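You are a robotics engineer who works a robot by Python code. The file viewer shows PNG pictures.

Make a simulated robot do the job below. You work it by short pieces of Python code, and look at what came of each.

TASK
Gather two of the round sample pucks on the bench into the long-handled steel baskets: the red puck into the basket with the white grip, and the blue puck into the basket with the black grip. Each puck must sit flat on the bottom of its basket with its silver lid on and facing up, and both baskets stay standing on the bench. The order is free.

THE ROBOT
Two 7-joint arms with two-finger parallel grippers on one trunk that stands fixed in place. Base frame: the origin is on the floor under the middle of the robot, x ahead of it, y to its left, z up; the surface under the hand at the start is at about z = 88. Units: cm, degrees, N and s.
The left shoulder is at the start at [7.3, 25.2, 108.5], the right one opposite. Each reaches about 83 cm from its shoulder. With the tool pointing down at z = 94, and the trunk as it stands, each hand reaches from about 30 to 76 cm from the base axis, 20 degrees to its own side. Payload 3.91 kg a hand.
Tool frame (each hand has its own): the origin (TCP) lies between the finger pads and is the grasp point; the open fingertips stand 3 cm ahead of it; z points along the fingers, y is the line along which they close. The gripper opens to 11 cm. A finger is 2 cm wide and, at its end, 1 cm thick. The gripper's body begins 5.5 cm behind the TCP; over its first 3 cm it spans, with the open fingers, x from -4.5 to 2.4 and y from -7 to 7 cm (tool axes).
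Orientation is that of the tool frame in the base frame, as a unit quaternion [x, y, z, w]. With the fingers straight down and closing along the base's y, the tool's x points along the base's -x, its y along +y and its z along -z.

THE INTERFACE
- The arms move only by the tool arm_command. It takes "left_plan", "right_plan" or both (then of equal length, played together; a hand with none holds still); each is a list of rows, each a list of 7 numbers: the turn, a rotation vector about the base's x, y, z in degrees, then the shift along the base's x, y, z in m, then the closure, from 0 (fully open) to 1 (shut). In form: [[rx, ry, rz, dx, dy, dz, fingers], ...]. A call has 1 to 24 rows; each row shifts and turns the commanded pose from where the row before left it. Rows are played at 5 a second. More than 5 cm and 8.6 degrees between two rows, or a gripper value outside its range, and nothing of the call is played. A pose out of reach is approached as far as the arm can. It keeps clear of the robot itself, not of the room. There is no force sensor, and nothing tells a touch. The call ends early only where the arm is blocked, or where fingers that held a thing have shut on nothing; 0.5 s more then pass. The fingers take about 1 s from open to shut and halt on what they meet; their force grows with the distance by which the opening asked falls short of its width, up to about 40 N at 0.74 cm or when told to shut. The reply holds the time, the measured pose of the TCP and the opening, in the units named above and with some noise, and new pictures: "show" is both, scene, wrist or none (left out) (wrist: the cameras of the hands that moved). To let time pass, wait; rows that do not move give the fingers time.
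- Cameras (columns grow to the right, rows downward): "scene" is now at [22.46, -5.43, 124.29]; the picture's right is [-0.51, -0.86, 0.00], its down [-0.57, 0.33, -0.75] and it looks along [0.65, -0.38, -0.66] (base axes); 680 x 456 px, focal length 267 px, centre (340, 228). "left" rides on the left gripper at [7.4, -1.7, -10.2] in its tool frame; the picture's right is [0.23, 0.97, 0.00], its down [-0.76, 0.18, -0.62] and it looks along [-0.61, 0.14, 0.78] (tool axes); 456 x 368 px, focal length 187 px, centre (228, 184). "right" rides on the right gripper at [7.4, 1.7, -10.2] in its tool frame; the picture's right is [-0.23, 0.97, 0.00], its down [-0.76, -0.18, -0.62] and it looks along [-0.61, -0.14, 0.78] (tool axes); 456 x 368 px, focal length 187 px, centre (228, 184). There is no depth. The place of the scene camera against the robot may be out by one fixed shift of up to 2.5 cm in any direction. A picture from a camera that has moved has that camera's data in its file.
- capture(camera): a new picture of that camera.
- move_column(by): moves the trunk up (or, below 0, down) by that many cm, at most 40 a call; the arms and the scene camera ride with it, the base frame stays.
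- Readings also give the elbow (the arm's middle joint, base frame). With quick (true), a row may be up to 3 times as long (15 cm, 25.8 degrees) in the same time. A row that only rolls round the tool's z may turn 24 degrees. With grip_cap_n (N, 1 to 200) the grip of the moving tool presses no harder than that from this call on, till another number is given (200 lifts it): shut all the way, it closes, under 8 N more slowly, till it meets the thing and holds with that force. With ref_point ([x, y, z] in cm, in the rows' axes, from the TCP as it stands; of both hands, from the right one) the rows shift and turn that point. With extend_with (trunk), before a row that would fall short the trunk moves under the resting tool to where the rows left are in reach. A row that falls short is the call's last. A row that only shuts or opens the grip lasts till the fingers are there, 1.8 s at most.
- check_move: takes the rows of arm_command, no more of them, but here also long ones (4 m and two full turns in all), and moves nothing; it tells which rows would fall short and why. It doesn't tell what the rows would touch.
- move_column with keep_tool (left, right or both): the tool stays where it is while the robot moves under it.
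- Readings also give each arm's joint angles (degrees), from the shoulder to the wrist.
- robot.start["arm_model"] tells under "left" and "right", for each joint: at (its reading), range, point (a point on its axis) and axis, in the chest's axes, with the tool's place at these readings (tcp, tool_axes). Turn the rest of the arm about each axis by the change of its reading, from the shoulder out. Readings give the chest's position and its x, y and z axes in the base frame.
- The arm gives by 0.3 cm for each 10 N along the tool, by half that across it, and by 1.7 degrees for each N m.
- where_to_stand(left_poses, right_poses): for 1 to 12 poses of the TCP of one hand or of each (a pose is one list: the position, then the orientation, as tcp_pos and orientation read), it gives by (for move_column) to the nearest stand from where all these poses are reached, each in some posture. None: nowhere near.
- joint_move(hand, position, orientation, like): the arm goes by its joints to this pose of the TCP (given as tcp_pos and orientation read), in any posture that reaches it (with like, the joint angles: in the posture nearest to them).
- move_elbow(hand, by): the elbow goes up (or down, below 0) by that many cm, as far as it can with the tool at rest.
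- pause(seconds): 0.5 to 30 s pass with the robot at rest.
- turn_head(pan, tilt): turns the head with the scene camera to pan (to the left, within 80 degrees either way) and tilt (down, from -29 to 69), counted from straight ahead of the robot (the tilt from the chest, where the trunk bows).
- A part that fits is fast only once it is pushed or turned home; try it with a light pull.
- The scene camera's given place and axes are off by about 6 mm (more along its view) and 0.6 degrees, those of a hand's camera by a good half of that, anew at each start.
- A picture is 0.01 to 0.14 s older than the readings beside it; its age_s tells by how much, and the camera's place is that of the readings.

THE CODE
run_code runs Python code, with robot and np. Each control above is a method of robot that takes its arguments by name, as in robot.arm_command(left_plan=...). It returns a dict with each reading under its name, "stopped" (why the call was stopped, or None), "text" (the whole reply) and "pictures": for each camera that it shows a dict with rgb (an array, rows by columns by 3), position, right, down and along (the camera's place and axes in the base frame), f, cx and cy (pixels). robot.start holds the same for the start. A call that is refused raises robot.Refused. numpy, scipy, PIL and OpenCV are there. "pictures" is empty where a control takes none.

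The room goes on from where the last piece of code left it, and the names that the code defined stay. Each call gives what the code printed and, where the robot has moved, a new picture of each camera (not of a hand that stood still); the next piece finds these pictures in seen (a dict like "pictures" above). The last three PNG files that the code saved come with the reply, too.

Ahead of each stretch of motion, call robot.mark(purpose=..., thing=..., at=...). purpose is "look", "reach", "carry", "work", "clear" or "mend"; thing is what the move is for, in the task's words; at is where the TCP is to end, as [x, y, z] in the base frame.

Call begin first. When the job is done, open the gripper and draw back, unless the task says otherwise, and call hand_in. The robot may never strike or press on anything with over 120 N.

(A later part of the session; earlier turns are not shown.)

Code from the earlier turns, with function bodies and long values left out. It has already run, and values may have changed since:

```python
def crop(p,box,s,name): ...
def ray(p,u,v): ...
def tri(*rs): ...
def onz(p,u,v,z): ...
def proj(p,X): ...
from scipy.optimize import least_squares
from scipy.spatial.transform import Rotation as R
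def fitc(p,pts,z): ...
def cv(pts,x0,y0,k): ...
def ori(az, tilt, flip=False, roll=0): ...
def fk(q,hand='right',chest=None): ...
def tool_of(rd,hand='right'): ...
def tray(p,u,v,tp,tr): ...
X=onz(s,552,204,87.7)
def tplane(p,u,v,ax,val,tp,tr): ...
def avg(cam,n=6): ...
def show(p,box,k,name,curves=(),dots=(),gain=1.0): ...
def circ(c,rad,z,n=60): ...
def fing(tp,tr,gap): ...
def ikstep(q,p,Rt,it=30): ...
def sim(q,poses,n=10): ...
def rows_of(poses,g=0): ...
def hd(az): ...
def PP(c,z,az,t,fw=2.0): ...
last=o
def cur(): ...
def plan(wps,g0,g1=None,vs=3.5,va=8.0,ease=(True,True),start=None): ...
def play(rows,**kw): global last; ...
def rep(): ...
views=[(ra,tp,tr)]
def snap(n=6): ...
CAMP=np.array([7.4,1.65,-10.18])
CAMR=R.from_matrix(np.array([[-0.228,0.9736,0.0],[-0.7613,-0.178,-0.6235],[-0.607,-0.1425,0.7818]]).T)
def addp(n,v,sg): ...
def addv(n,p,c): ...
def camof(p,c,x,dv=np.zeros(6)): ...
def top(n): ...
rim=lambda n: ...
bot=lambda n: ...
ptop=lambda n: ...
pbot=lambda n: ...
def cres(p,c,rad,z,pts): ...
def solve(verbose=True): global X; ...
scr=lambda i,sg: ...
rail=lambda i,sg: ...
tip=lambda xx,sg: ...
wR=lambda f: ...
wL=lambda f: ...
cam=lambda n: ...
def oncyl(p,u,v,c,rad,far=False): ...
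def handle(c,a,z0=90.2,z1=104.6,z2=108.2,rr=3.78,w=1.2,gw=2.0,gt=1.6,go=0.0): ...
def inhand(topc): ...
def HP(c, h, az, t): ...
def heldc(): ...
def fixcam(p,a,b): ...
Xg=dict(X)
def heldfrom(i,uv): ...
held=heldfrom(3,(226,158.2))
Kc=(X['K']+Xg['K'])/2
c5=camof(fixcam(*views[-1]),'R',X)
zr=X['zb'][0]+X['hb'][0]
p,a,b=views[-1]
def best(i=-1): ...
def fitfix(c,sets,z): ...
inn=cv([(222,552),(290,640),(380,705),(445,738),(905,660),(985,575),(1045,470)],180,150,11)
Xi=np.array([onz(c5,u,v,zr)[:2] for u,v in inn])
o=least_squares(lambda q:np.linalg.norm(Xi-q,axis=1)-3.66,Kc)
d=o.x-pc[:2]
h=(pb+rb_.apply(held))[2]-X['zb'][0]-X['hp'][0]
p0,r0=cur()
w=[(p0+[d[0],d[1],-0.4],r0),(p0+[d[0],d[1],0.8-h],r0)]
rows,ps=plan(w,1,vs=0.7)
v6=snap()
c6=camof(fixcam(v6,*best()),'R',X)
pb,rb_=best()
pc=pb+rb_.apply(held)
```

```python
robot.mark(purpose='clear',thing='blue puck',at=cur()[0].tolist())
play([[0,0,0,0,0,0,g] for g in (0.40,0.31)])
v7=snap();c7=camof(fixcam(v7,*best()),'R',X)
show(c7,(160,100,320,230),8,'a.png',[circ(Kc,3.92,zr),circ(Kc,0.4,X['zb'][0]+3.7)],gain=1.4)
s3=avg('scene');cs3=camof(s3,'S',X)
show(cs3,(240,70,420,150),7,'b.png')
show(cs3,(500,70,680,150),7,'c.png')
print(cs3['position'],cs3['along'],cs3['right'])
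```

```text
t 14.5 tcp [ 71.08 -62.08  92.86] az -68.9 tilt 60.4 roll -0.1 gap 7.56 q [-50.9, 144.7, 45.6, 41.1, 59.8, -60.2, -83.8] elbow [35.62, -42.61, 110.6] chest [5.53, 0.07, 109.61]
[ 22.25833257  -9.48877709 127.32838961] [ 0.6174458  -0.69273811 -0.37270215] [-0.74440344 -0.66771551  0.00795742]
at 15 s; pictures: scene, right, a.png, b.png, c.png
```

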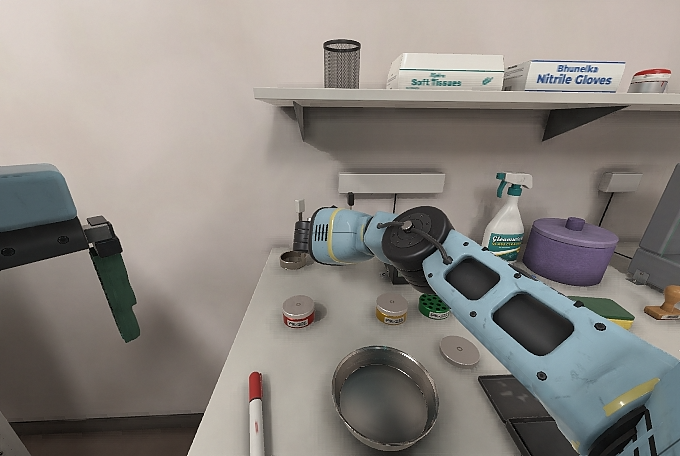

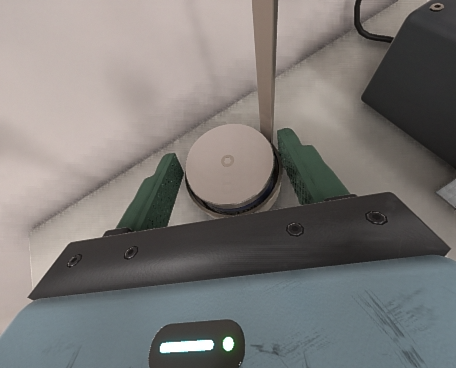

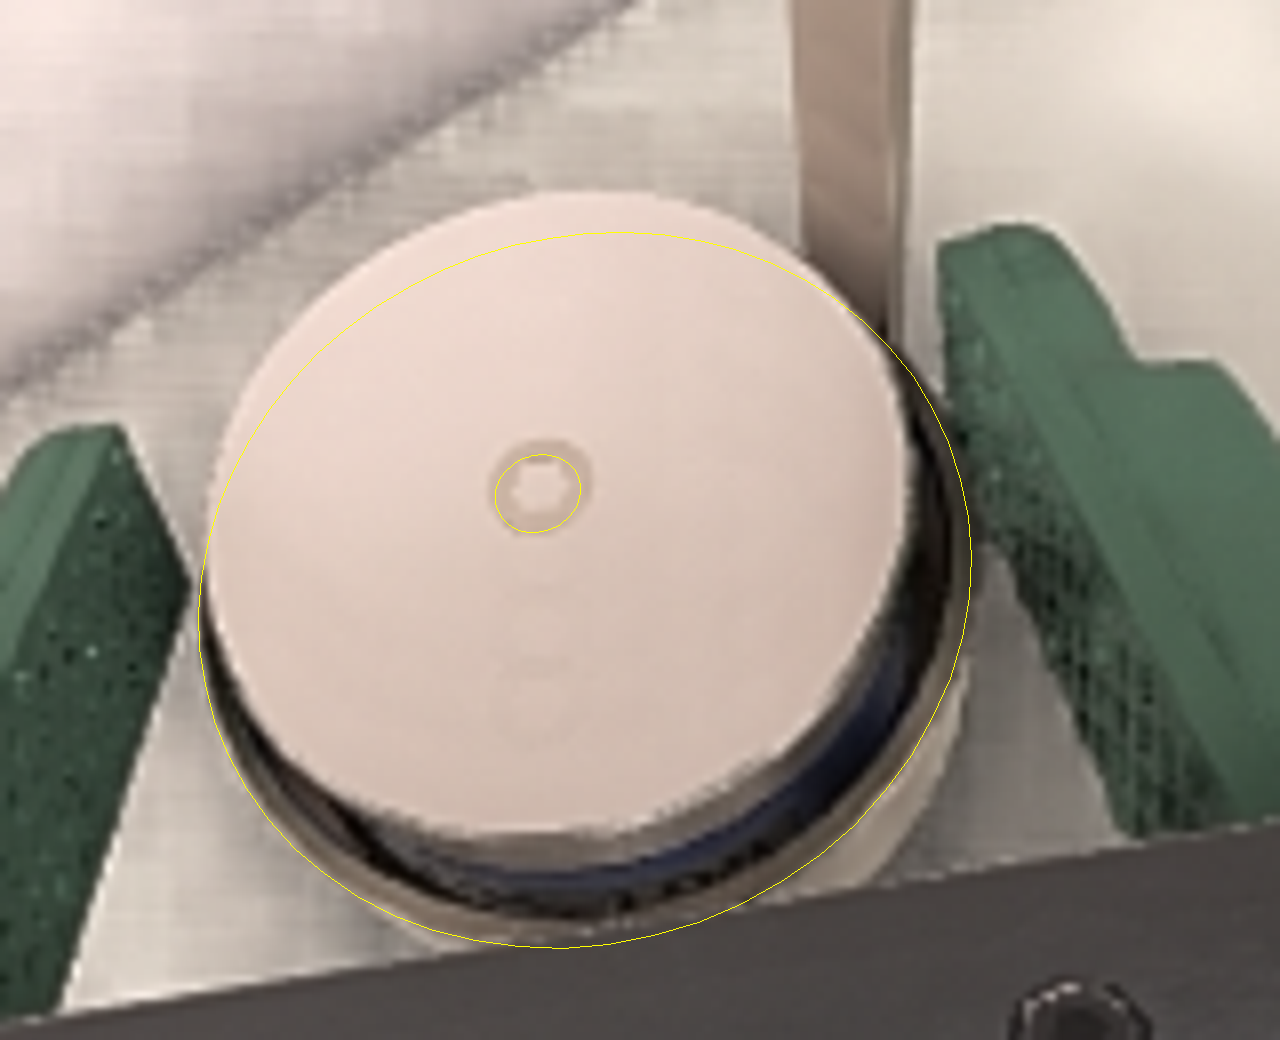

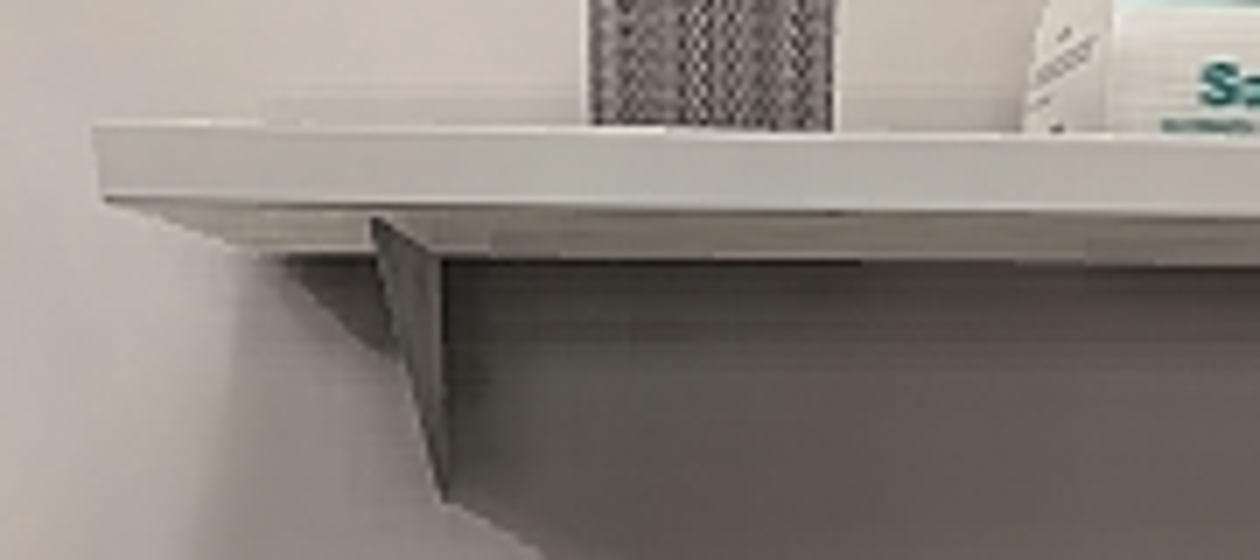

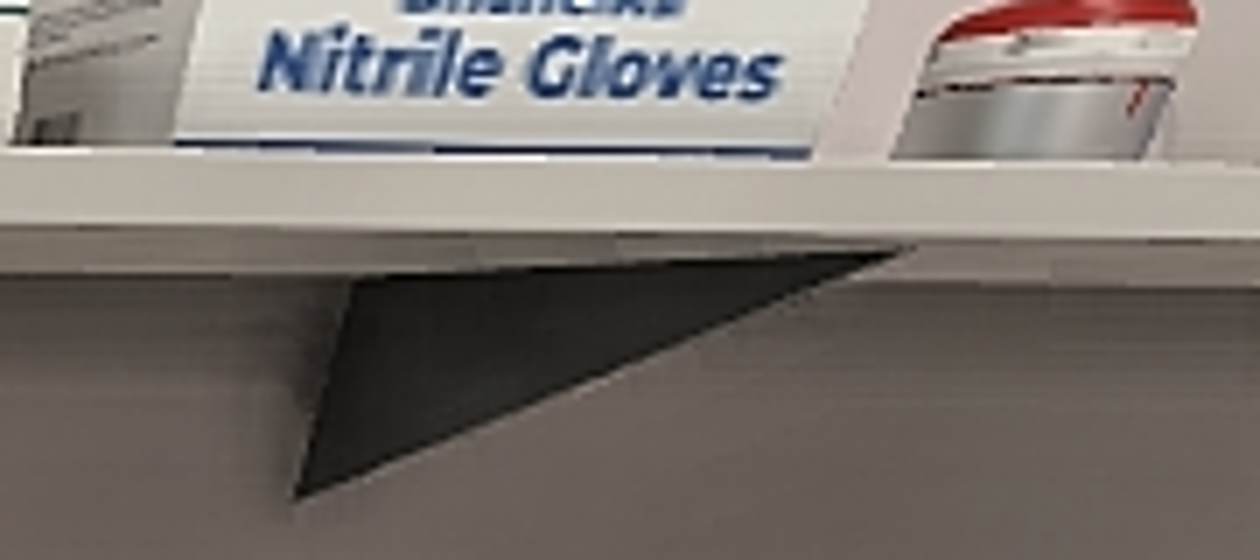

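```python
zb=X['zb'][0]
a=onz(c7,30,228,zb);b=onz(c7,340,40,zb);print('back edge',a,b)
e=(b-a)/np.linalg.norm(b-a);n=np.array([-e[1],e[0],0]);print('e,n',e,n)
def onwall(p,u,v,off):
    o,d=ray(p,u,v);return o+d*((a+n*off-o)@n)/(d@n)
wc=lambda P:np.round([(P-a)@e,(P-a)@n,P[2]],1)
for off in (0,1,3):
    pts=cv([(262,254),(436,256),(443,500)],240,70,7)
    Q=[onwall(cs3,*q,off) for q in pts]
    F1=tri(ray(cs3,*cv([(102,198)],240,70,7)[0]),(Q[0],n))
    F2=tri(ray(cs3,*cv([(372,217)],240,70,7)[0]),(Q[1],n))
    Q3=onwall(cs3,*cv([(352,281)],500,70,7)[0],off)
    F3=tri(ray(cs3,*cv([(915,247)],500,70,7)[0]),(Q3,n))
    print(off,[wc(q) for q in Q],'front',wc(F1[0]),F1[1],'brk',wc(F2[0]),F2[1],'brk2',wc(F3[0]),F3[1])
print('W',wc(np.r_[X['W'],zb]))
# camera housing in the tool frame
cs1=cam('s1')
def tr_(p,uv,i): return tray(p,*uv,*views[i][1:])
H=tri(tr_(cs1,(360+800/6,130+235/6),0),tr_(cs1,(373,234),1),tr_(cs1,(364,262),2));print('housing',H)
print('cable',tri(tr_(cs1,(360+825/6,130+105/6),0),(np.array([0,0,-14.3]),np.array([1,0,0.]))))
for t in (65,70):
  for az in (-10,5):
    p,rr=PP(X['W'],113.2,az,t,2.1)
    print(t,az,'housing',wc(p+rr.apply(H[0])),'wrist',wc(p+rr.apply([0,0,-19])))
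```

```text
back edge [ 92.30196761 -54.67860638  87.95152084] [ 64.08437174 -82.01920469  87.95152084]
e,n [-0.71817914 -0.69585827  0.        ] [ 0.69585827 -0.71817914  0.        ]
0 [array([  4.7,  -0. , 130.9]), array([ 11.5,  -0. , 130.9]), array([ 11.4,  -0. , 121.7])] front [  4.8 -24.5 131. ] [0.14, 0.14] brk [ 11.6 -20.7 130.9] [0.06, 0.06] brk2 [ 82.2 -21.9 130.7] [0.1, 0.1]
1 [array([  4.6,   1. , 130.9]), array([ 11.4,   1. , 130.9]), array([ 11.3,   1. , 121.6])] front [  4.6 -23.8 131.1] [0.14, 0.14] brk [ 11.5 -20.  131. ] [0.06, 0.06] brk2 [ 83.  -21.2 130.8] [0.1, 0.1]
3 [array([  4.2,   3. , 131. ]), array([ 11.3,   3. , 131. ]), array([ 11.1,   3. , 121.5])] front [  4.3 -22.4 131.2] [0.14, 0.14] brk [ 11.3 -18.5 131.1] [0.07, 0.07] brk2 [ 84.6 -19.7 130.9] [0.1, 0.1]
W [  8.1 -11.   88. ]
housing (array([  8.09,   1.9 , -11.33]), [0.05, 0.11, 0.1])
cable (array([  7.7 ,   0.04, -13.71]), [0.59, 0.59])
65 -10 housing [ 14.9 -17.1 125.3] wrist [ 19.4 -26.6 121.2]
65 5 housing [ 16.2 -15.2 125.3] wrist [ 23.1 -23.2 121.2]
70 -10 housing [ 15.5 -18.  124.7] wrist [ 19.8 -27.2 119.7]
70 5 housing [ 17.  -15.8 124.7] wrist [ 23.5 -23.6 119.7]
at 15 s; pictures: none, as the robot has not moved
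```

```python
Rc=(X['Rd']+Xg['Rd'])/2
p0,r0=best()
w=[(p0-2.5*hd(-69)+[0,0,1.2],r0),(p0-9*hd(-67)+[0,0,3.6],ori(-66,61,True)),(np.array([61.5,-42.5,97.2]),ori(-50,68,True)),PP(Rc,95.0,-42,70,2.1),PP(Rc,91.77,-42,70,2.1)]
rows,ps=plan(w,0.31,0.31,vs=3.0,va=5,start=(p0,r0))
for i,rw in enumerate(rows): rw[6]=float(np.interp(i,[4,8],[0.31,0.18]))
print(len(rows),robot.check_move(right_plan=rows)['text'])
sim(last['right_joint angles'],[(p0,r0)]+w)
```

```text
13 every row is in reach
[ 70.2 -59.8  94. ] [-46. 143.  44.  51.  58. -65. -79.] err 0.0 elb [ 35. -44. 113.] wr [ 64. -44. 103.]
[ 67.6 -53.9  96.4] [-37. 139.  43.  72.  53. -74. -71.] err 0.01 elb [ 33. -45. 117.] wr [ 61. -39. 106.]
[ 61.5 -42.5  97.2] [-28. 136.  39. 106.  39. -85. -58.] err 0.0 elb [ 30. -47. 120.] wr [ 50. -29. 104.]
[ 57.9 -36.8  95. ] [-30. 138.  38. 118.  32. -90. -51.] err 0.01 elb [ 31. -46. 119.] wr [ 45. -25. 102.]
[ 57.9 -36.8  91.8] [-34. 139.  38. 117.  30. -90. -47.] err 0.0 elb [ 32. -45. 118.] wr [ 45. -25.  98.]
at 15 s; pictures: scene
```

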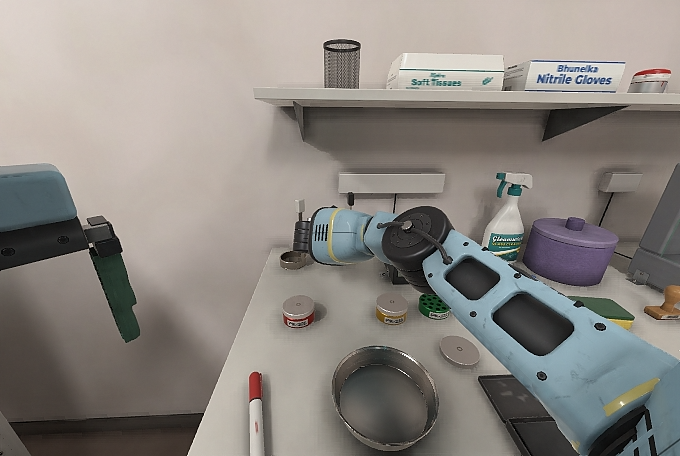

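```python
rows,ps=plan(w[:-1],0.31,0.31,vs=3.0,va=5,start=(p0,r0))
for i,rw in enumerate(rows): rw[6]=float(np.interp(i,[4,8],[0.31,0.2]))
robot.mark(purpose='reach',thing='red puck',at=w[-1][0].tolist())
play(rows)
v8=snap();c8=camof(fixcam(v8,*best()),'R',X);zt=X['zb'][0]+X['hp'][0]
show(c8,(120,0,400,240),5,'a.png',[circ(Rc,3.35,zt-0.06),circ(Rc,0.4,zt),circ(X['W'],3.75,zr),circ(Kc,3.35,zt+0.25)]+handle(X['W'],185,rr=3.9,z1=98)[:1])
```

```text
t 17.3 tcp [ 57.95 -36.82  94.99] az -42.0 tilt 70.1 roll -0.1 gap 8.75 q [-30.1, 137.6, 39.3, 118.3, 32.1, -90.8, -51.3] elbow [30.96, -46.03, 118.92] chest [5.52, 0.08, 109.65]
at 17 s; pictures: scene, right, a.png
```

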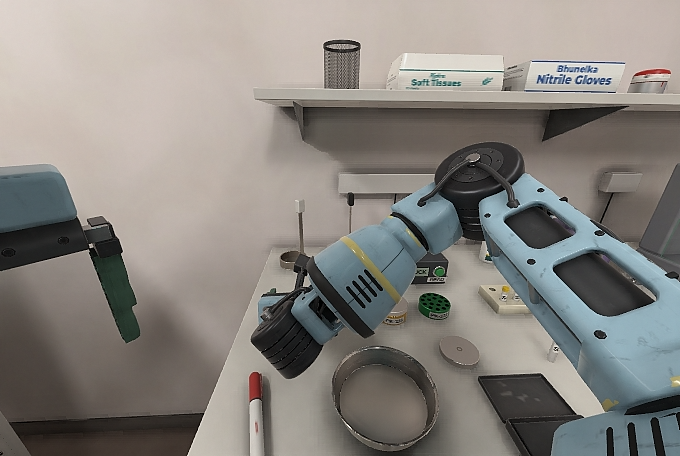

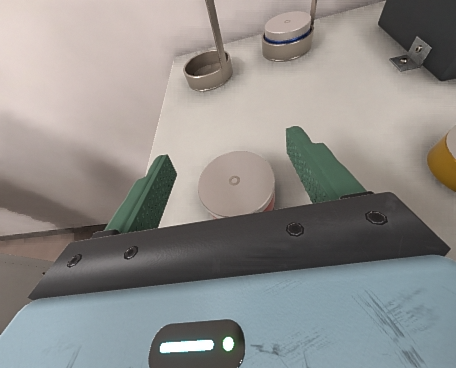

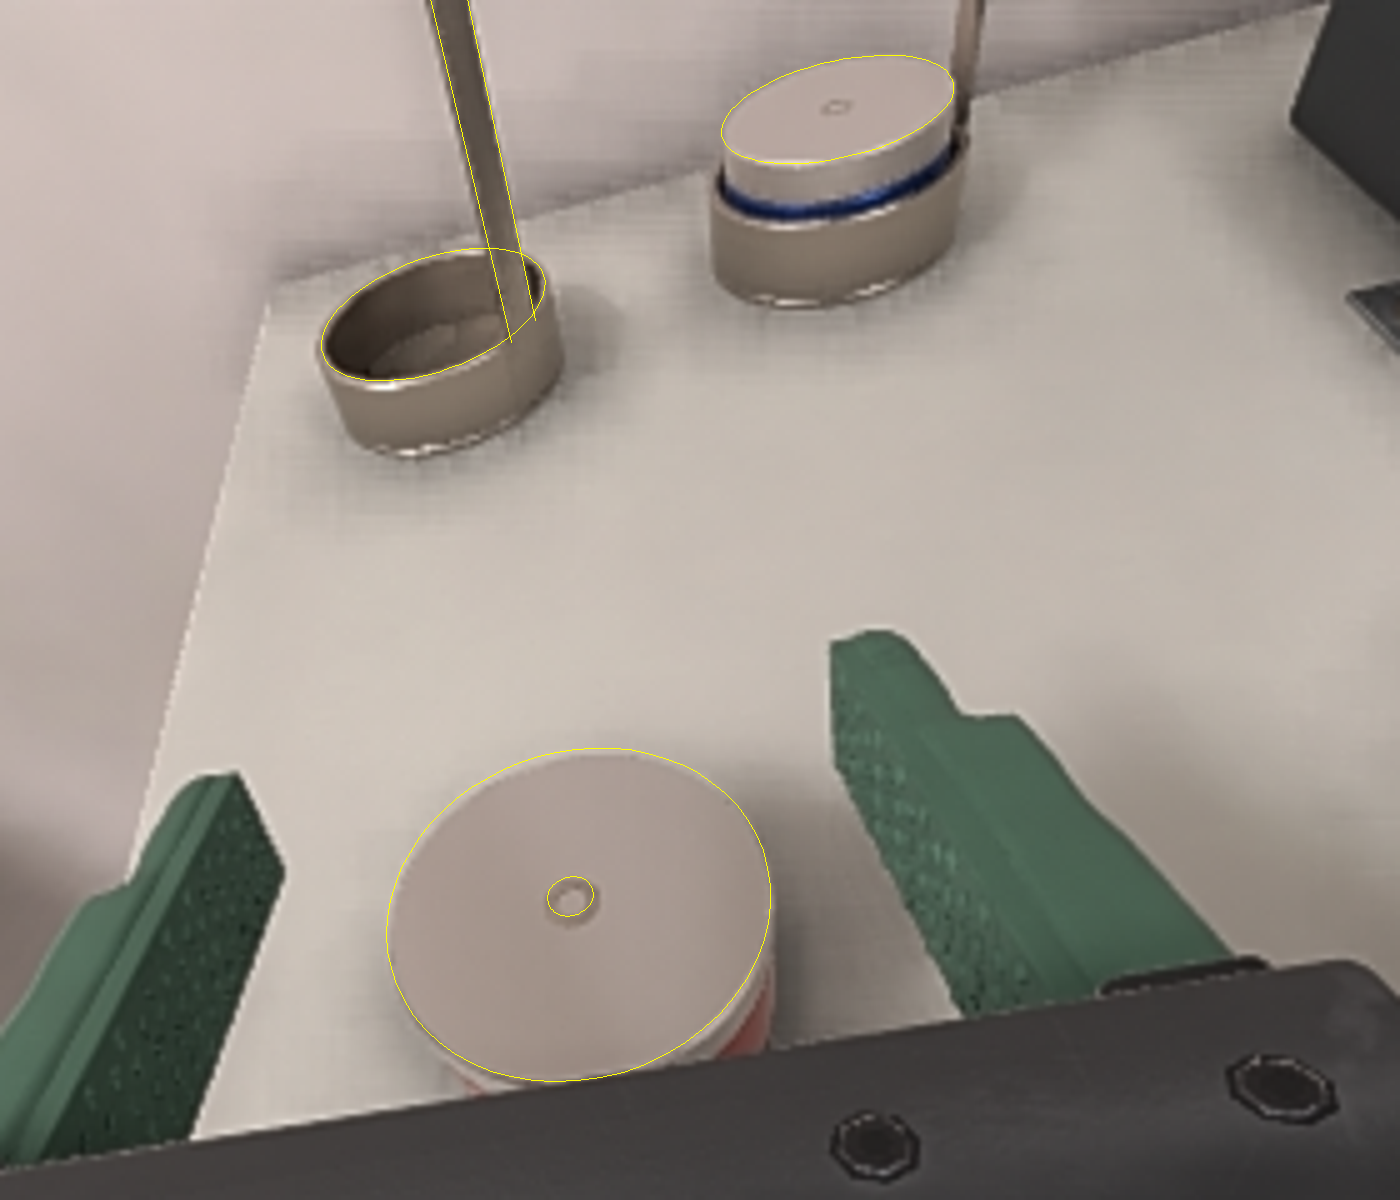

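```python
Rc=onz(c8,120+573/5,902/5,zt)[:2];print(Rc)
tg=PP(Rc,91.77,-42,70,2.1)
rows,ps=plan([tg],0.2,0.26,vs=1.5,start=best())
robot.mark(purpose='reach',thing='red puck',at=tg[0].tolist())
play(rows+[[0,0,0,0,0,0,0.28],[0,0,0,0,0,0,1]],grip_cap_n=25);print(tg[0])
v9=snap();pb,rb_=best();c9=camof(fixcam(v9,pb,rb_),'R',X);print(pb)
show(c9,(160,100,320,230),8,'a.png',[circ(Rc,3.35,zt-0.06),circ(Rc,0.4,zt),circ(Rc,3.35,zb)],gain=1.2)
```

```text
[ 59.32430402 -38.16711324]
t 19.4 tcp [ 57.76 -36.8   91.86] az -42.2 tilt 70.0 roll 0.1 gap 6.64 q [-35.9, 137.7, 40.3, 117.0, 28.6, -92.1, -49.2] elbow [31.71, -46.02, 116.75] chest [5.52, 0.07, 109.67]
[ 57.76369989 -36.76193897  91.77      ]
[ 57.70387892 -36.80812791  91.8017878 ]
at 19 s; pictures: scene, right, a.png
```

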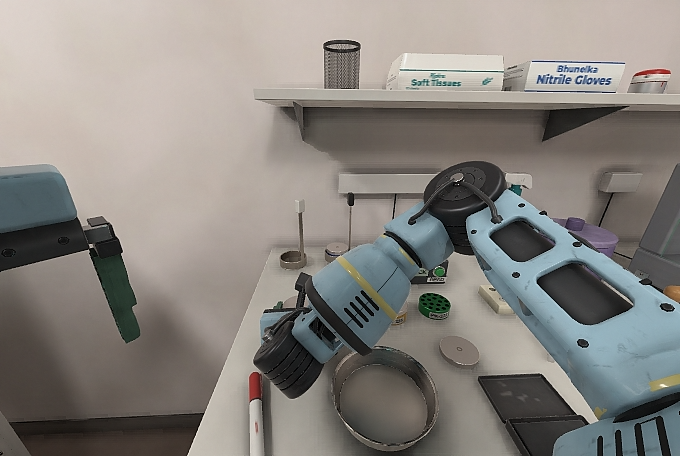

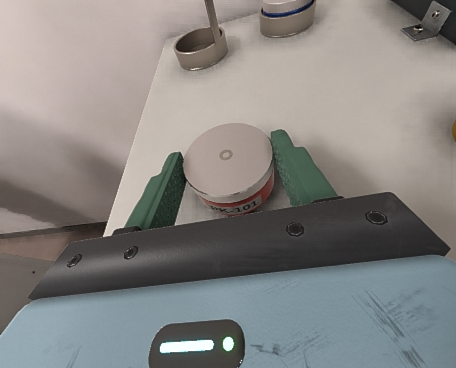

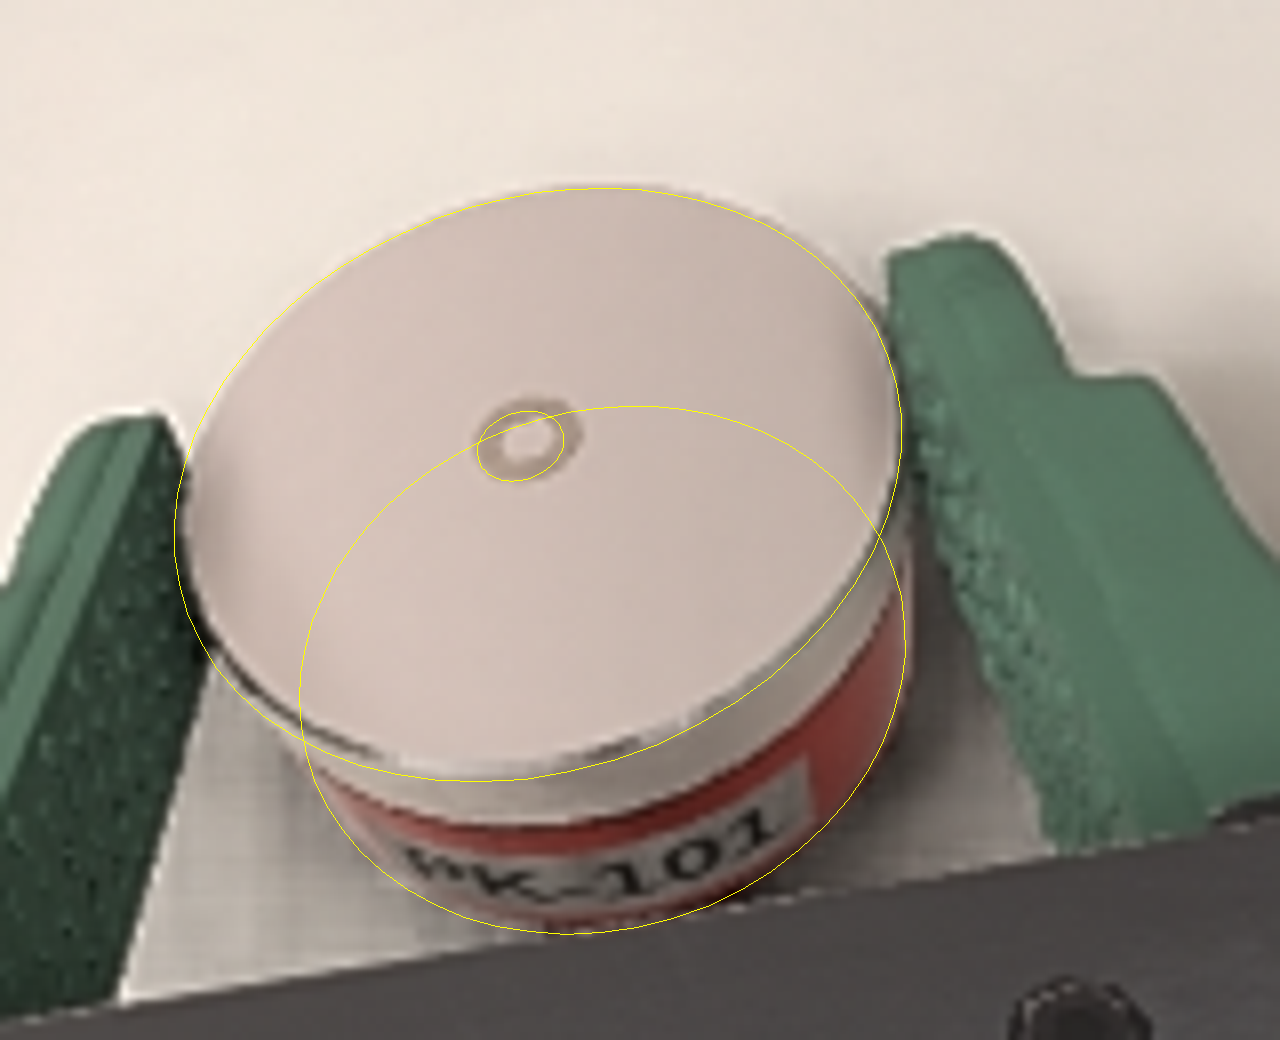

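```python
held=rb_.inv().apply(onz(c9,160+528/8,100+439/8,zt)-pb);print(held,rb_.apply(held))
Wc=(X['W']+Xg['W'])/2
AZ=2
w=[HP(Rc+[0.3,-0.3],3,-41,70),HP([62,-45],11,-22,70),HP(Wc-13*hd(AZ)[:2]+[0,1],18,-3,70),HP(Wc-9*hd(AZ)[:2],21.6,AZ,70),HP(Wc+1.0*hd(AZ)[:2],21.6,AZ,70),HP(Wc+1.0*hd(AZ)[:2],8,AZ,70),HP(Wc,3,AZ,70),HP(Wc,0.6,AZ,70),HP(Wc-14*hd(AZ)[:2],8,AZ,70)]
sim(last['right_joint angles'],[best()]+w)
print(robot.check_move(right_plan=rows_of([best()]+w,1))['text'])
```

```text
[ 0.33957423 -0.00428958  2.18810235] [ 1.61455733 -1.45411243 -0.42647701]
[ 58.  -37.   94.8] [-31. 136.  41. 118.  30. -90. -53.] err 0.0 elb [ 31. -47. 118.] wr [ 44. -25. 101.]
[ 60.  -44.2 102.8] [-11. 115.  33. 118.  24. -59. -80.] err 0.0 elb [ 19. -55. 118.] wr [ 43. -38. 109.]
[ 63.7 -51.7 109.8] [   6.  113.   19.   97.   56.  -20. -122.] err 0.01 elb [ 16. -55. 120.] wr [ 46. -51. 116.]
[ 67.7 -52.8 113.4] [   3.  144.   -9.   82.   79.   15. -114.] err 0.02 elb [ 22. -45. 131.] wr [ 50. -53. 120.]
[ 77.7 -52.4 113.4] [-20. 147.   4.  50.  43.  20. -73.] err 0.98 elb [ 31. -43. 124.] wr [ 60. -54. 120.]
[ 77.7 -52.4  99.8] [-37. 134.  33.  55.  44.   7. -99.] err 0.0 elb [ 31. -48. 116.] wr [ 60. -53. 106.]
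[ 76.7 -52.5  94.8] [ -48.  129.   50.   57.   42.    3. -109.] err 0.02 elb [ 30. -50. 111.] wr [ 59. -53. 101.]
[ 76.7 -52.5  92.4] [ -54.  128.   57.   55.   41.    3. -112.] err 0.0 elb [ 30. -50. 109.] wr [ 59. -53.  99.]
[ 62.7 -52.9  99.8] [ -24.   99.   46.   96.   49.  -15. -132.] err 0.0 elb [ 15. -58. 111.] wr [ 45. -54. 106.]
every row is in reach
at 19 s; pictures: scene
```

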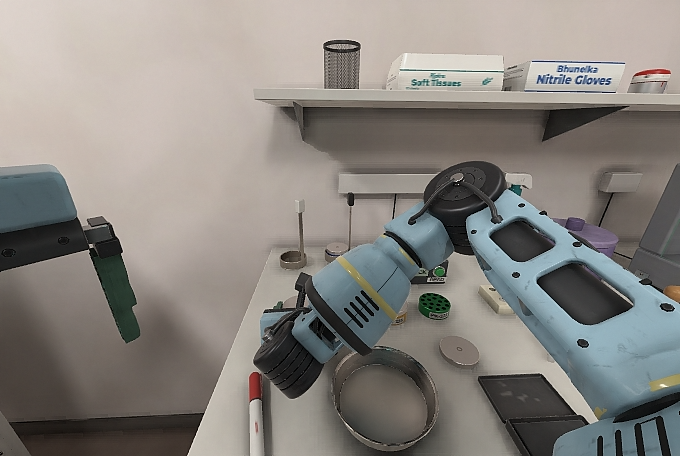

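```python
for AZ in (10,-18):
    print(AZ)
    w=[HP(Rc+[0.3,-0.3],3,-41,70),HP([62.5,-45 if AZ>0 else -42.5],11,(AZ-42)/2,70),HP(Wc-13*hd(AZ)[:2]+[0,1.5],18,AZ-4,70),HP(Wc-9*hd(AZ)[:2],21.6,AZ,70),HP(Wc+1.0*hd(AZ)[:2],21.6,AZ,70),HP(Wc+1.0*hd(AZ)[:2],15,AZ,70),HP(Wc+0.6*hd(AZ)[:2],8,AZ,70),HP(Wc,3,AZ,70),HP(Wc,0.6,AZ,70),HP(Wc-14*hd(AZ)[:2],8,AZ,70)]
    sim(last['right_joint angles'],[best()]+w)
    print(robot.check_move(right_plan=rows_of([best()]+w,1))['text'])
```

```text
10
[ 58.  -37.   94.8] [-31. 136.  41. 118.  30. -90. -53.] err 0.0 elb [ 31. -47. 118.] wr [ 44. -25. 101.]
[ 60.4 -44.4 102.8] [ -9. 112.  31. 117.  23. -51. -84.] err 0.0 elb [ 18. -55. 118.] wr [ 43. -39. 109.]
[ 63.9 -53.4 109.8] [  10.  131.   -6.   89.   69.   12. -120.] err 0.01 elb [ 18. -50. 128.] wr [ 46. -55. 116.]
[ 67.9 -54.3 113.4] [  -0.  143.  -11.   73.   64.   29. -101.] err 0.0 elb [ 23. -46. 129.] wr [ 50. -57. 120.]
[ 77.7 -52.6 113.4] [-25. 147.   3.  41.  47.  33. -76.] err 0.67 elb [ 32. -43. 122.] wr [ 60. -56. 120.]
[ 77.7 -52.6 106.8] [-29. 143.  11.  46.  50.  27. -88.] err 0.04 elb [ 32. -45. 120.] wr [ 60. -56. 113.]
[ 77.3 -52.7  99.8] [ -36.  139.   20.   49.   54.   24. -101.] err 0.01 elb [ 32. -46. 116.] wr [ 60. -56. 106.]
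[ 76.7 -52.8  94.8] [ -43.  136.   28.   49.   58.   22. -111.] err 0.01 elb [ 32. -47. 113.] wr [ 59. -56. 101.]
[ 76.7 -52.8  92.4] [ -47.  136.   31.   47.   59.   23. -114.] err 0.0 elb [ 32. -47. 111.] wr [ 59. -56.  99.]
[ 63.  -55.2  99.8] [  -2.  113.    8.   87.   48.   10. -119.] err 0.0 elb [ 17. -56. 118.] wr [ 45. -58. 106.]
every row is in reach
-18
[ 58.  -37.   94.8] [-31. 136.  41. 118.  30. -90. -53.] err 0.0 elb [ 31. -47. 118.] wr [ 44. -25. 101.]
[ 60.6 -41.4 102.8] [-17. 124.  38. 117.  29. -72. -72.] err 0.02 elb [ 24. -52. 120.] wr [ 45. -32. 109.]
[ 64.5 -46.1 109.8] [ -9. 120.  37. 105.  38. -52. -91.] err 0.02 elb [ 21. -53. 121.] wr [ 48. -39. 116.]
[ 68.2 -48.9 113.4] [  -9.  123.   37.   92.   48.  -40. -103.] err 0.02 elb [ 22. -52. 122.] wr [ 51. -43. 120.]
[ 77.8 -52.  113.4] [ -24.  138.   38.   59.   70.  -24. -120.] err 0.0 elb [ 30. -46. 122.] wr [ 61. -47. 120.]
[ 77.8 -52.  106.8] [ -30.  136.   40.   63.   51.  -23. -102.] err 0.01 elb [ 30. -47. 119.] wr [ 61. -47. 113.]
[ 77.4 -51.9  99.8] [-39. 133.  47.  65.  33. -25. -89.] err 0.01 elb [ 31. -48. 115.] wr [ 60. -46. 106.]
[ 76.8 -51.7  94.8] [-47. 131.  52.  65.  21. -26. -80.] err 0.0 elb [ 31. -49. 112.] wr [ 60. -46. 101.]
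[ 76.8 -51.7  92.4] [-51. 132.  54.  64.  17. -26. -77.] err 0.0 elb [ 31. -48. 110.] wr [ 60. -46.  99.]
[ 63.5 -47.4  99.8] [-30. 110.  51. 108.  20. -49. -89.] err 0.0 elb [ 20. -56. 113.] wr [ 47. -42. 106.]
every row is in reach
at 19 s; pictures: scene
```

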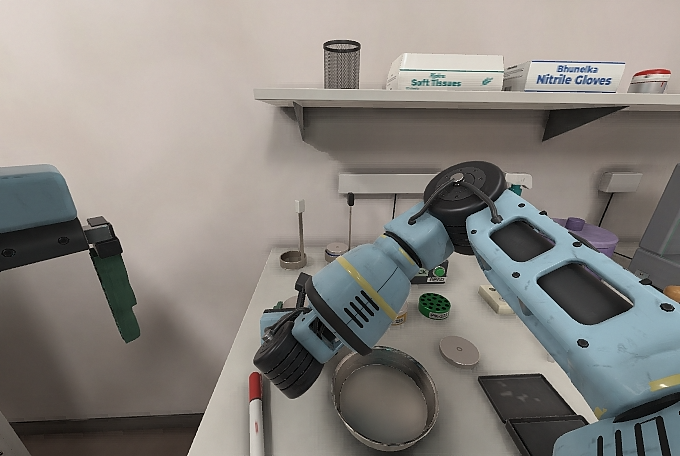

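```python
AZ=-18
w=[HP(Rc+[0.3,-0.3],3,-41,70),HP([62.8,-42.5],11,-30,70),HP(Wc-13*hd(AZ)[:2]+[0,0.5],18,AZ-2,70)]
rows,ps=plan(w,1,vs=3.0,va=5,start=best())
robot.mark(purpose='carry',thing='red puck',at=HP(Wc,0.6,AZ,70)[0].tolist())
play(rows);print(w[-1][0])
v10=snap();pb,rb_=best();c10=camof(fixcam(v10,pb,rb_),'R',X);pc=pb+rb_.apply(held)
show(c10,(160,40,330,230),6,'a.png',[circ(pc,3.35,pc[2]-0.06),circ(pc,0.4,pc[2]),circ(pc,3.35,pc[2]-3.42)]+handle(Wc,185,rr=3.9,gw=1.8,gt=1.4,z2=108.1),gain=1.1)
```

```text
t 21.9 tcp [ 64.54 -47.13 109.78] az -19.9 tilt 70.0 roll -0.4 gap 6.59 q [-6.9, 118.5, 35.6, 104.1, 37.9, -48.4, -93.3] elbow [19.83, -53.81, 120.83] chest [5.53, 0.06, 109.61]
[ 64.4696494  -47.1211815  109.80459047]
at 22 s; pictures: scene, right, a.png
```

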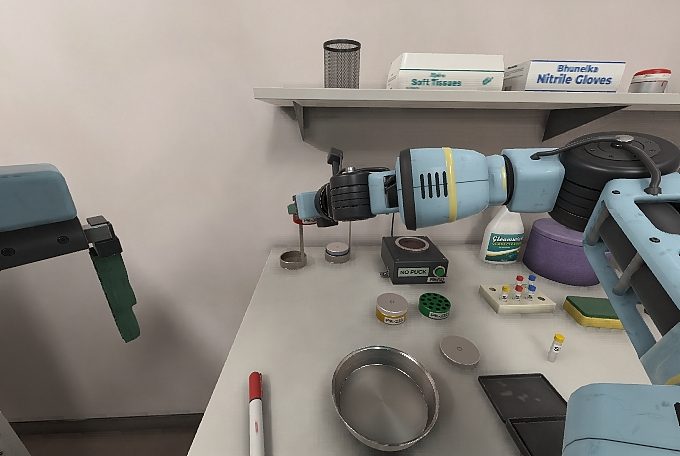

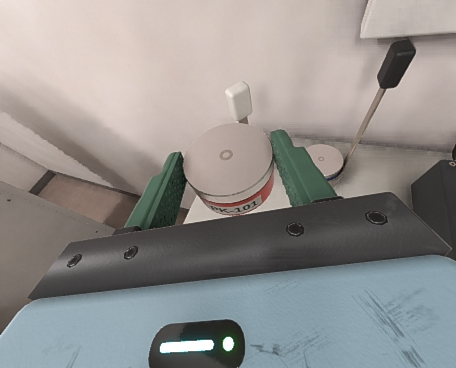

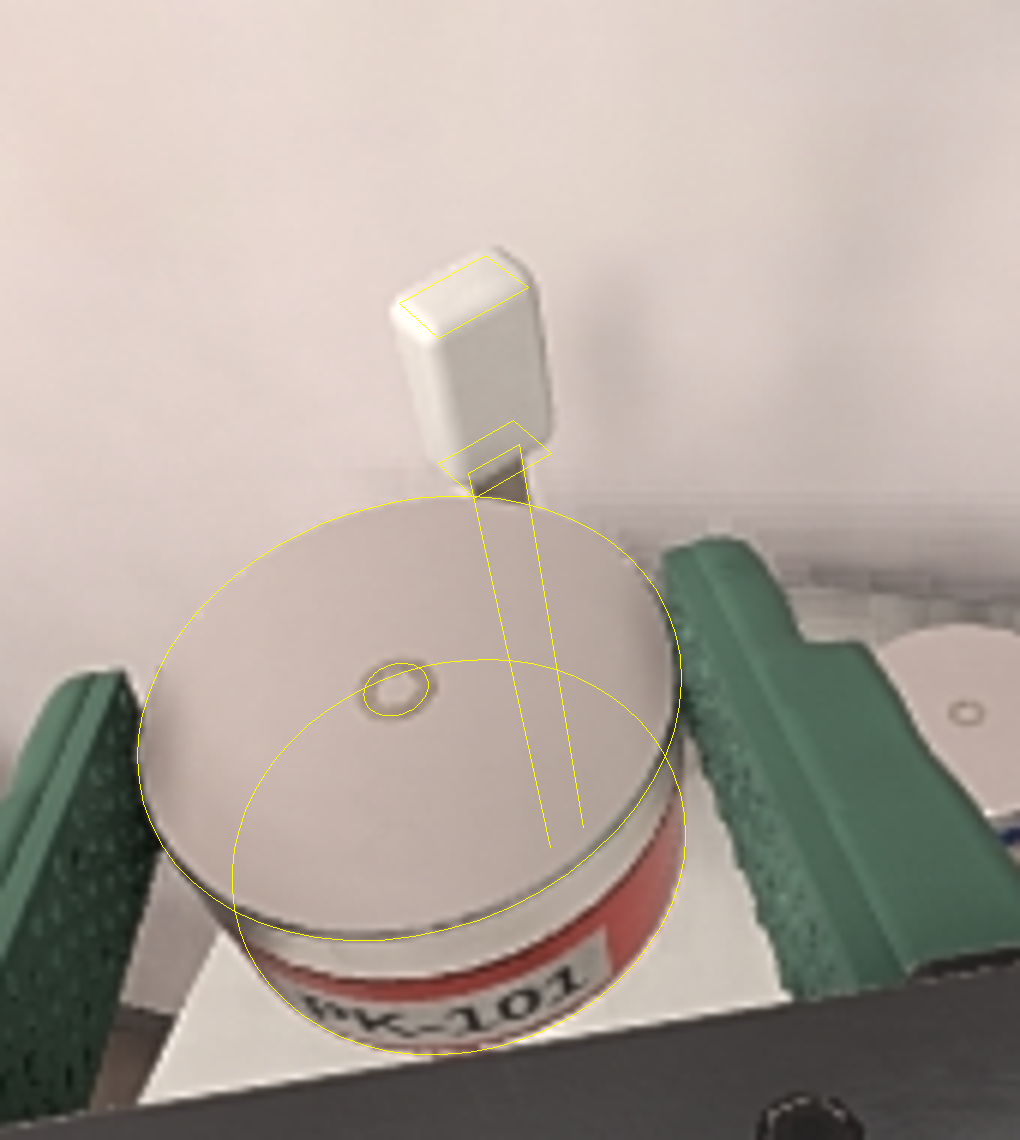

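```python
e_,t_=hd(185),hd(275);G=np.r_[Wc,0]+3.9*e_
def boxpts(w_,th,z0,z1):
    return np.array([G+t_*i*w_/2+e_*j*th/2+[0,0,z] for z in np.arange(z0,z1+.01,0.2) for i in np.linspace(-1,1,7) for j in np.linspace(-1,1,5) if abs(i)==1 or abs(j)==1])
HPTS=np.r_[boxpts(2.1,1.6,104.6,108.2),boxpts(1.3,0.3,90.3,104.6)]
def sdbox(P,lo,hi):
    q=np.maximum(np.array(lo)-P,P-np.array(hi));return np.linalg.norm(np.maximum(q,0),axis=1)+np.minimum(q.max(1),0)
def clear(p,rr,gap=6.6,puck=True):
    T=rr.inv().apply(HPTS-p);c=p+rr.apply(held)
    dr=np.linalg.norm(HPTS[:,:2]-c[:2],axis=1)-3.36;dz=np.abs(HPTS[:,2]-(c[2]-1.71))-1.71
    dp=(np.hypot(np.maximum(dr,0),np.maximum(dz,0))+np.minimum(np.maximum(dr,dz),0)).min()
    Ta=T.copy();Ta[:,1]=np.abs(T[:,1])
    return np.round([c[2]-zt,dp if puck else 9,sdbox(Ta,[-1.2,gap/2,-5.5],[1.2,gap/2+1.6,3]).min(),sdbox(T,[-4.5,-5.6,-11],[2.4,5.6,-5.5]).min(),np.linalg.norm(T-H[0],axis=1).min()-2.2],2)
def OFF(h,f,rt): return HP(Wc+f*hd(AZ)[:2]+rt*hd(AZ-90)[:2],h,AZ,70)
w1=[OFF(21.6,-9.5,0),OFF(22.3,-4,0),OFF(21.4,1.5,0)]
rows,ps=plan(w1,1,vs=2.6,start=best())
print('h puck finger body camera')
for p in ps: print(clear(*p))
w2=[OFF(17,1.5,0),OFF(13.2,1.2,0),OFF(11,0.8,0),OFF(7,0.4,0),OFF(3.2,0,0)]
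rows2,ps2=plan(w2,1,vs=1.8,start=w1[-1])
for p in ps2: print(clear(*p))
if min(clear(*p)[1:].min() for p in ps)>0.8:
    robot.mark(purpose='carry',thing='red puck',at=OFF(0.6,0,0)[0].tolist())
    play(rows);print(w1[-1][0])
    v11=snap();print(clear(*best()))
```

```text
h puck finger body camera
[17.99  5.08  7.86 15.96 20.41]
[18.75  4.61  7.64 15.78 20.49]
[20.23  3.49  7.11 15.22 20.57]
[21.5   2.18  6.14 14.05 20.26]
[21.96  1.72  4.93 12.31 19.32]
[22.24  2.    3.95 10.21 18.22]
[22.28  2.03  3.82  8.12 17.15]
[22.01  1.76  4.01  6.04 16.03]
[21.63  1.44  4.21  4.47 15.16]
[21.4   1.61  4.26  3.75 14.75]
[21.4   1.61  4.26  3.75 14.75]
[20.77  1.24  3.69  3.33 14.14]
[19.43  1.12  2.52  2.72 12.84]
[17.63  1.12  1.15  2.1  11.12]
[15.84  1.09  0.5   1.53  9.43]
[14.05  0.94  0.5   1.07  7.83]
[12.28  1.17  0.5   0.74  6.38]
[10.52  1.07  0.51  1.05  5.1 ]
[8.73 0.91 1.12 1.22 3.98]
[6.94 0.75 1.12 2.14 3.22]
[5.16 0.58 1.12 2.33 3.02]
[3.82 0.45 1.12 2.47 3.15]
[3.2  0.39 1.12 2.54 3.22]
t 24.2 tcp [ 78.26 -51.94 113.27] az -18.1 tilt 70.2 roll 0.3 gap 6.59 q [-24.5, 139.9, 37.2, 57.3, 71.2, -23.5, -119.3] elbow [30.57, -45.03, 121.62] chest [5.53, 0.06, 109.67]
[ 78.23542484 -52.1736689  113.20459047]
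[21.44  1.67  4.25  3.78 14.77]
at 24 s; pictures: scene, right
```

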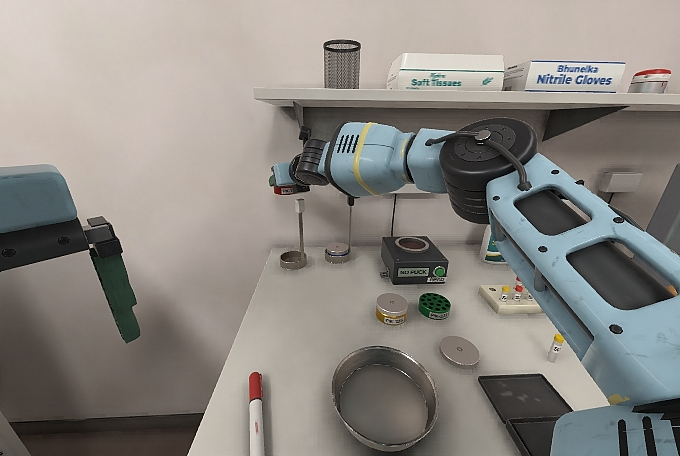

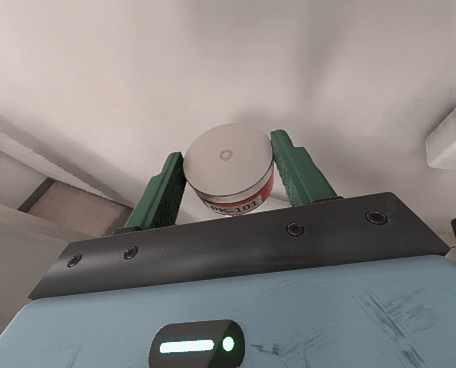

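```python
w2=[OFF(19.5,1.55,0.6),OFF(17,1.5,0.7),OFF(14.5,1.3,0.7)]
rows,ps=plan(w2,1,vs=1.8,start=best())
for p in ps: print(clear(*p))
robot.mark(purpose='carry',thing='red puck',at=OFF(0.6,0,0)[0].tolist())
play(rows);print(w2[-1][0])
v12=snap();pb,rb_=best();c12=camof(fixcam(v12,pb,rb_),'R',X);pc=pb+rb_.apply(held);print(clear(pb,rb_))
show(c12,(160,100,340,240),7,'a.png',[circ(pc,0.4,pc[2])]+handle(Wc,185,rr=3.9,gw=2.0,gt=1.5,z2=108.1)[1:],gain=1.1)
```

```text
[21.44  1.67  4.25  3.78 14.77]
[20.9   1.27  3.86  3.39 14.26]
[19.72  0.95  3.06  2.77 13.16]
[18.05  0.89  1.89  2.22 11.57]
[16.35  0.82  1.21  1.7   9.99]
[15.09  0.72  1.21  1.36  8.85]
[14.5   0.66  1.2   1.22  8.33]
t 25.7 tcp [ 77.8  -53.02 106.3 ] az -18.2 tilt 69.7 roll 0.1 gap 6.59 q [-30.7, 135.7, 40.3, 61.5, 52.4, -22.5, -103.7] elbow [30.43, -47.37, 118.27] chest [5.54, 0.06, 109.65]
[ 77.82890164 -52.77760507 106.30459047]
[14.42  0.63  1.38  1.16  8.3 ]
at 26 s; pictures: scene, right, a.png
```

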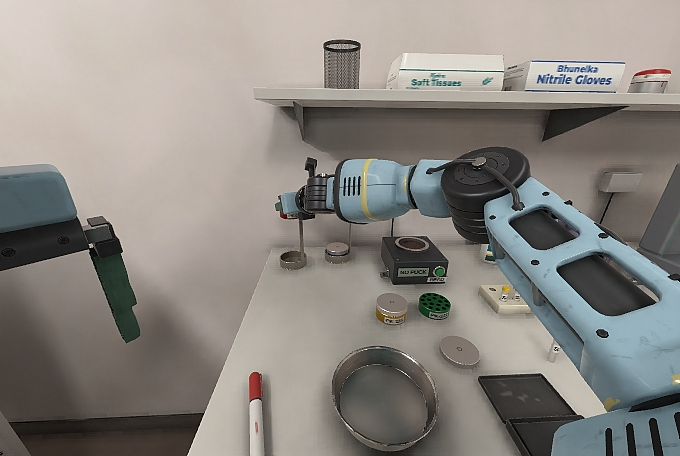

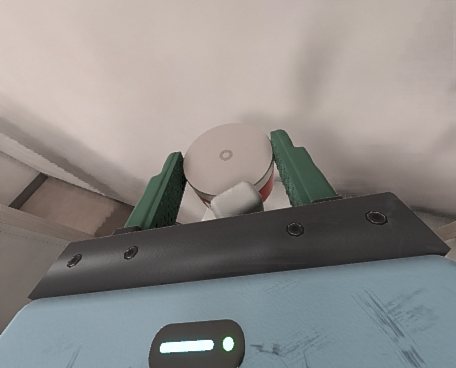

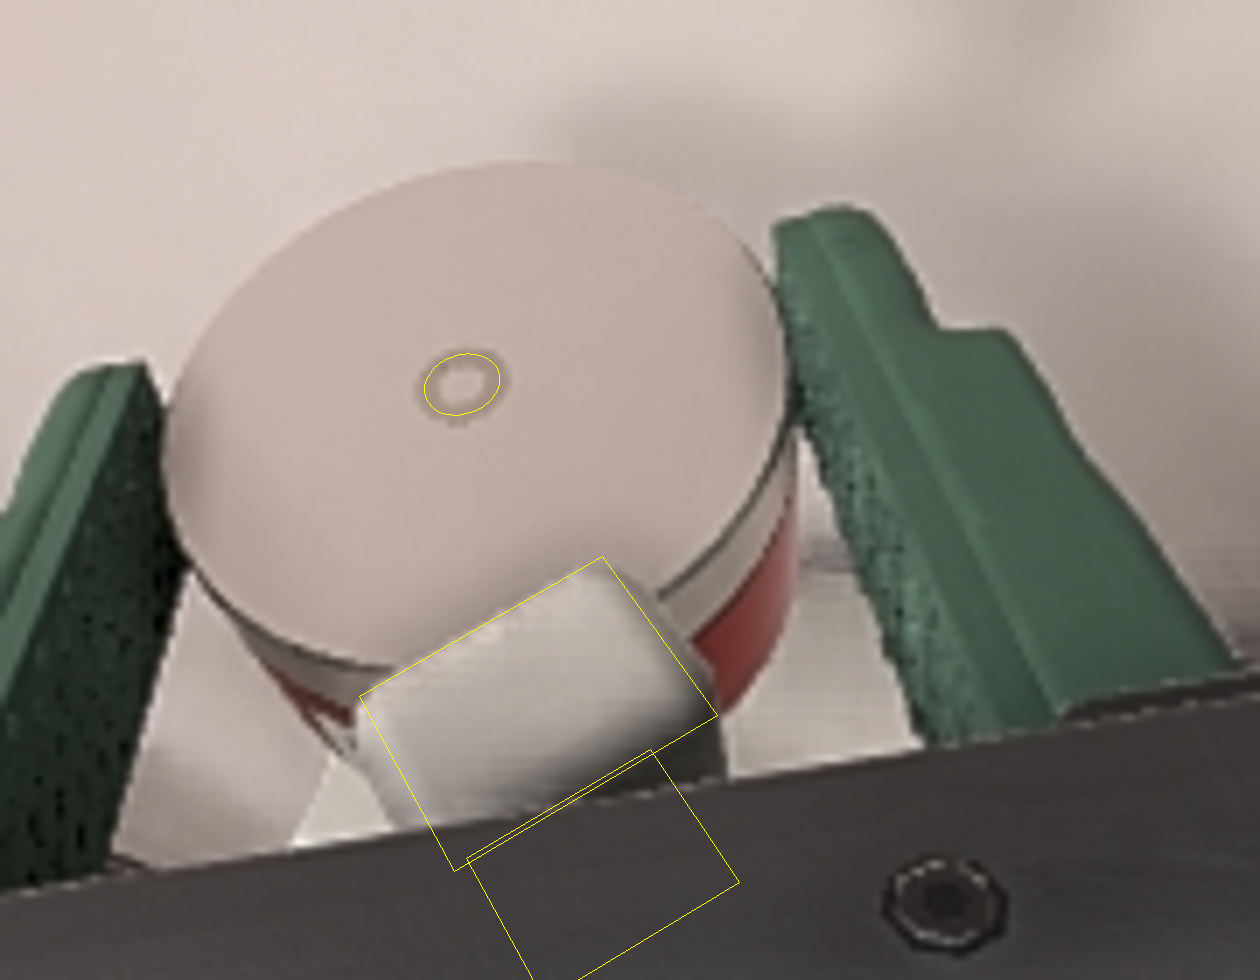

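```python
w3=[OFF(13,1.15,0.65),OFF(11,0.75,0.5),OFF(7,0.4,0.2),OFF(3.0,0.03,0)]
rows,ps=plan(w3,1,vs=1.9,start=best())
for p in ps: print(clear(*p))
robot.mark(purpose='carry',thing='red puck',at=OFF(0.6,0,0)[0].tolist())
play(rows);print(w3[-1][0])
v13=snap();pb,rb_=best();c13=camof(fixcam(v13,pb,rb_),'R',X);pc=pb+rb_.apply(held);print(clear(pb,rb_),pc,Wc)
show(c13,(170,140,310,230),9,'a.png',gain=1.4)
show(c13,(170,140,310,230),9,'b.png',[circ(Wc,3.92,zr),circ(Wc,3.66,zr),circ(pc,3.35,pc[2]-3.42),circ(pc,0.4,pc[2])]+handle(Wc,185,rr=3.9,z1=98)[:1],gain=1.4)
```

```text
[14.42  0.63  1.38  1.16  8.3 ]
[13.79  0.6   1.27  1.01  7.73]
[12.43  0.92  1.1   0.76  6.59]
[10.6   0.86  0.97  1.08  5.27]
[8.75 0.76 1.44 1.25 4.07]
[6.89 0.68 1.32 2.15 3.25]
[5.04 0.56 1.21 2.32 3.02]
[3.65 0.46 1.15 2.45 3.13]
[3.   0.42 1.12 2.51 3.19]
t 27.9 tcp [ 76.81 -51.44  94.87] az -17.7 tilt 70.2 roll -0.1 gap 6.59 q [-47.3, 131.1, 52.9, 65.9, 20.7, -26.4, -80.6] elbow [30.94, -48.68, 111.81] chest [5.54, 0.06, 109.66]
[ 76.83737176 -51.71941392  94.80459047]
[3.01 0.46 1.01 2.54 3.24] [ 78.93011083 -52.2569076   94.38130083] [ 78.87613129 -52.37733672]
at 28 s; pictures: scene, right, a.png, b.png
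```

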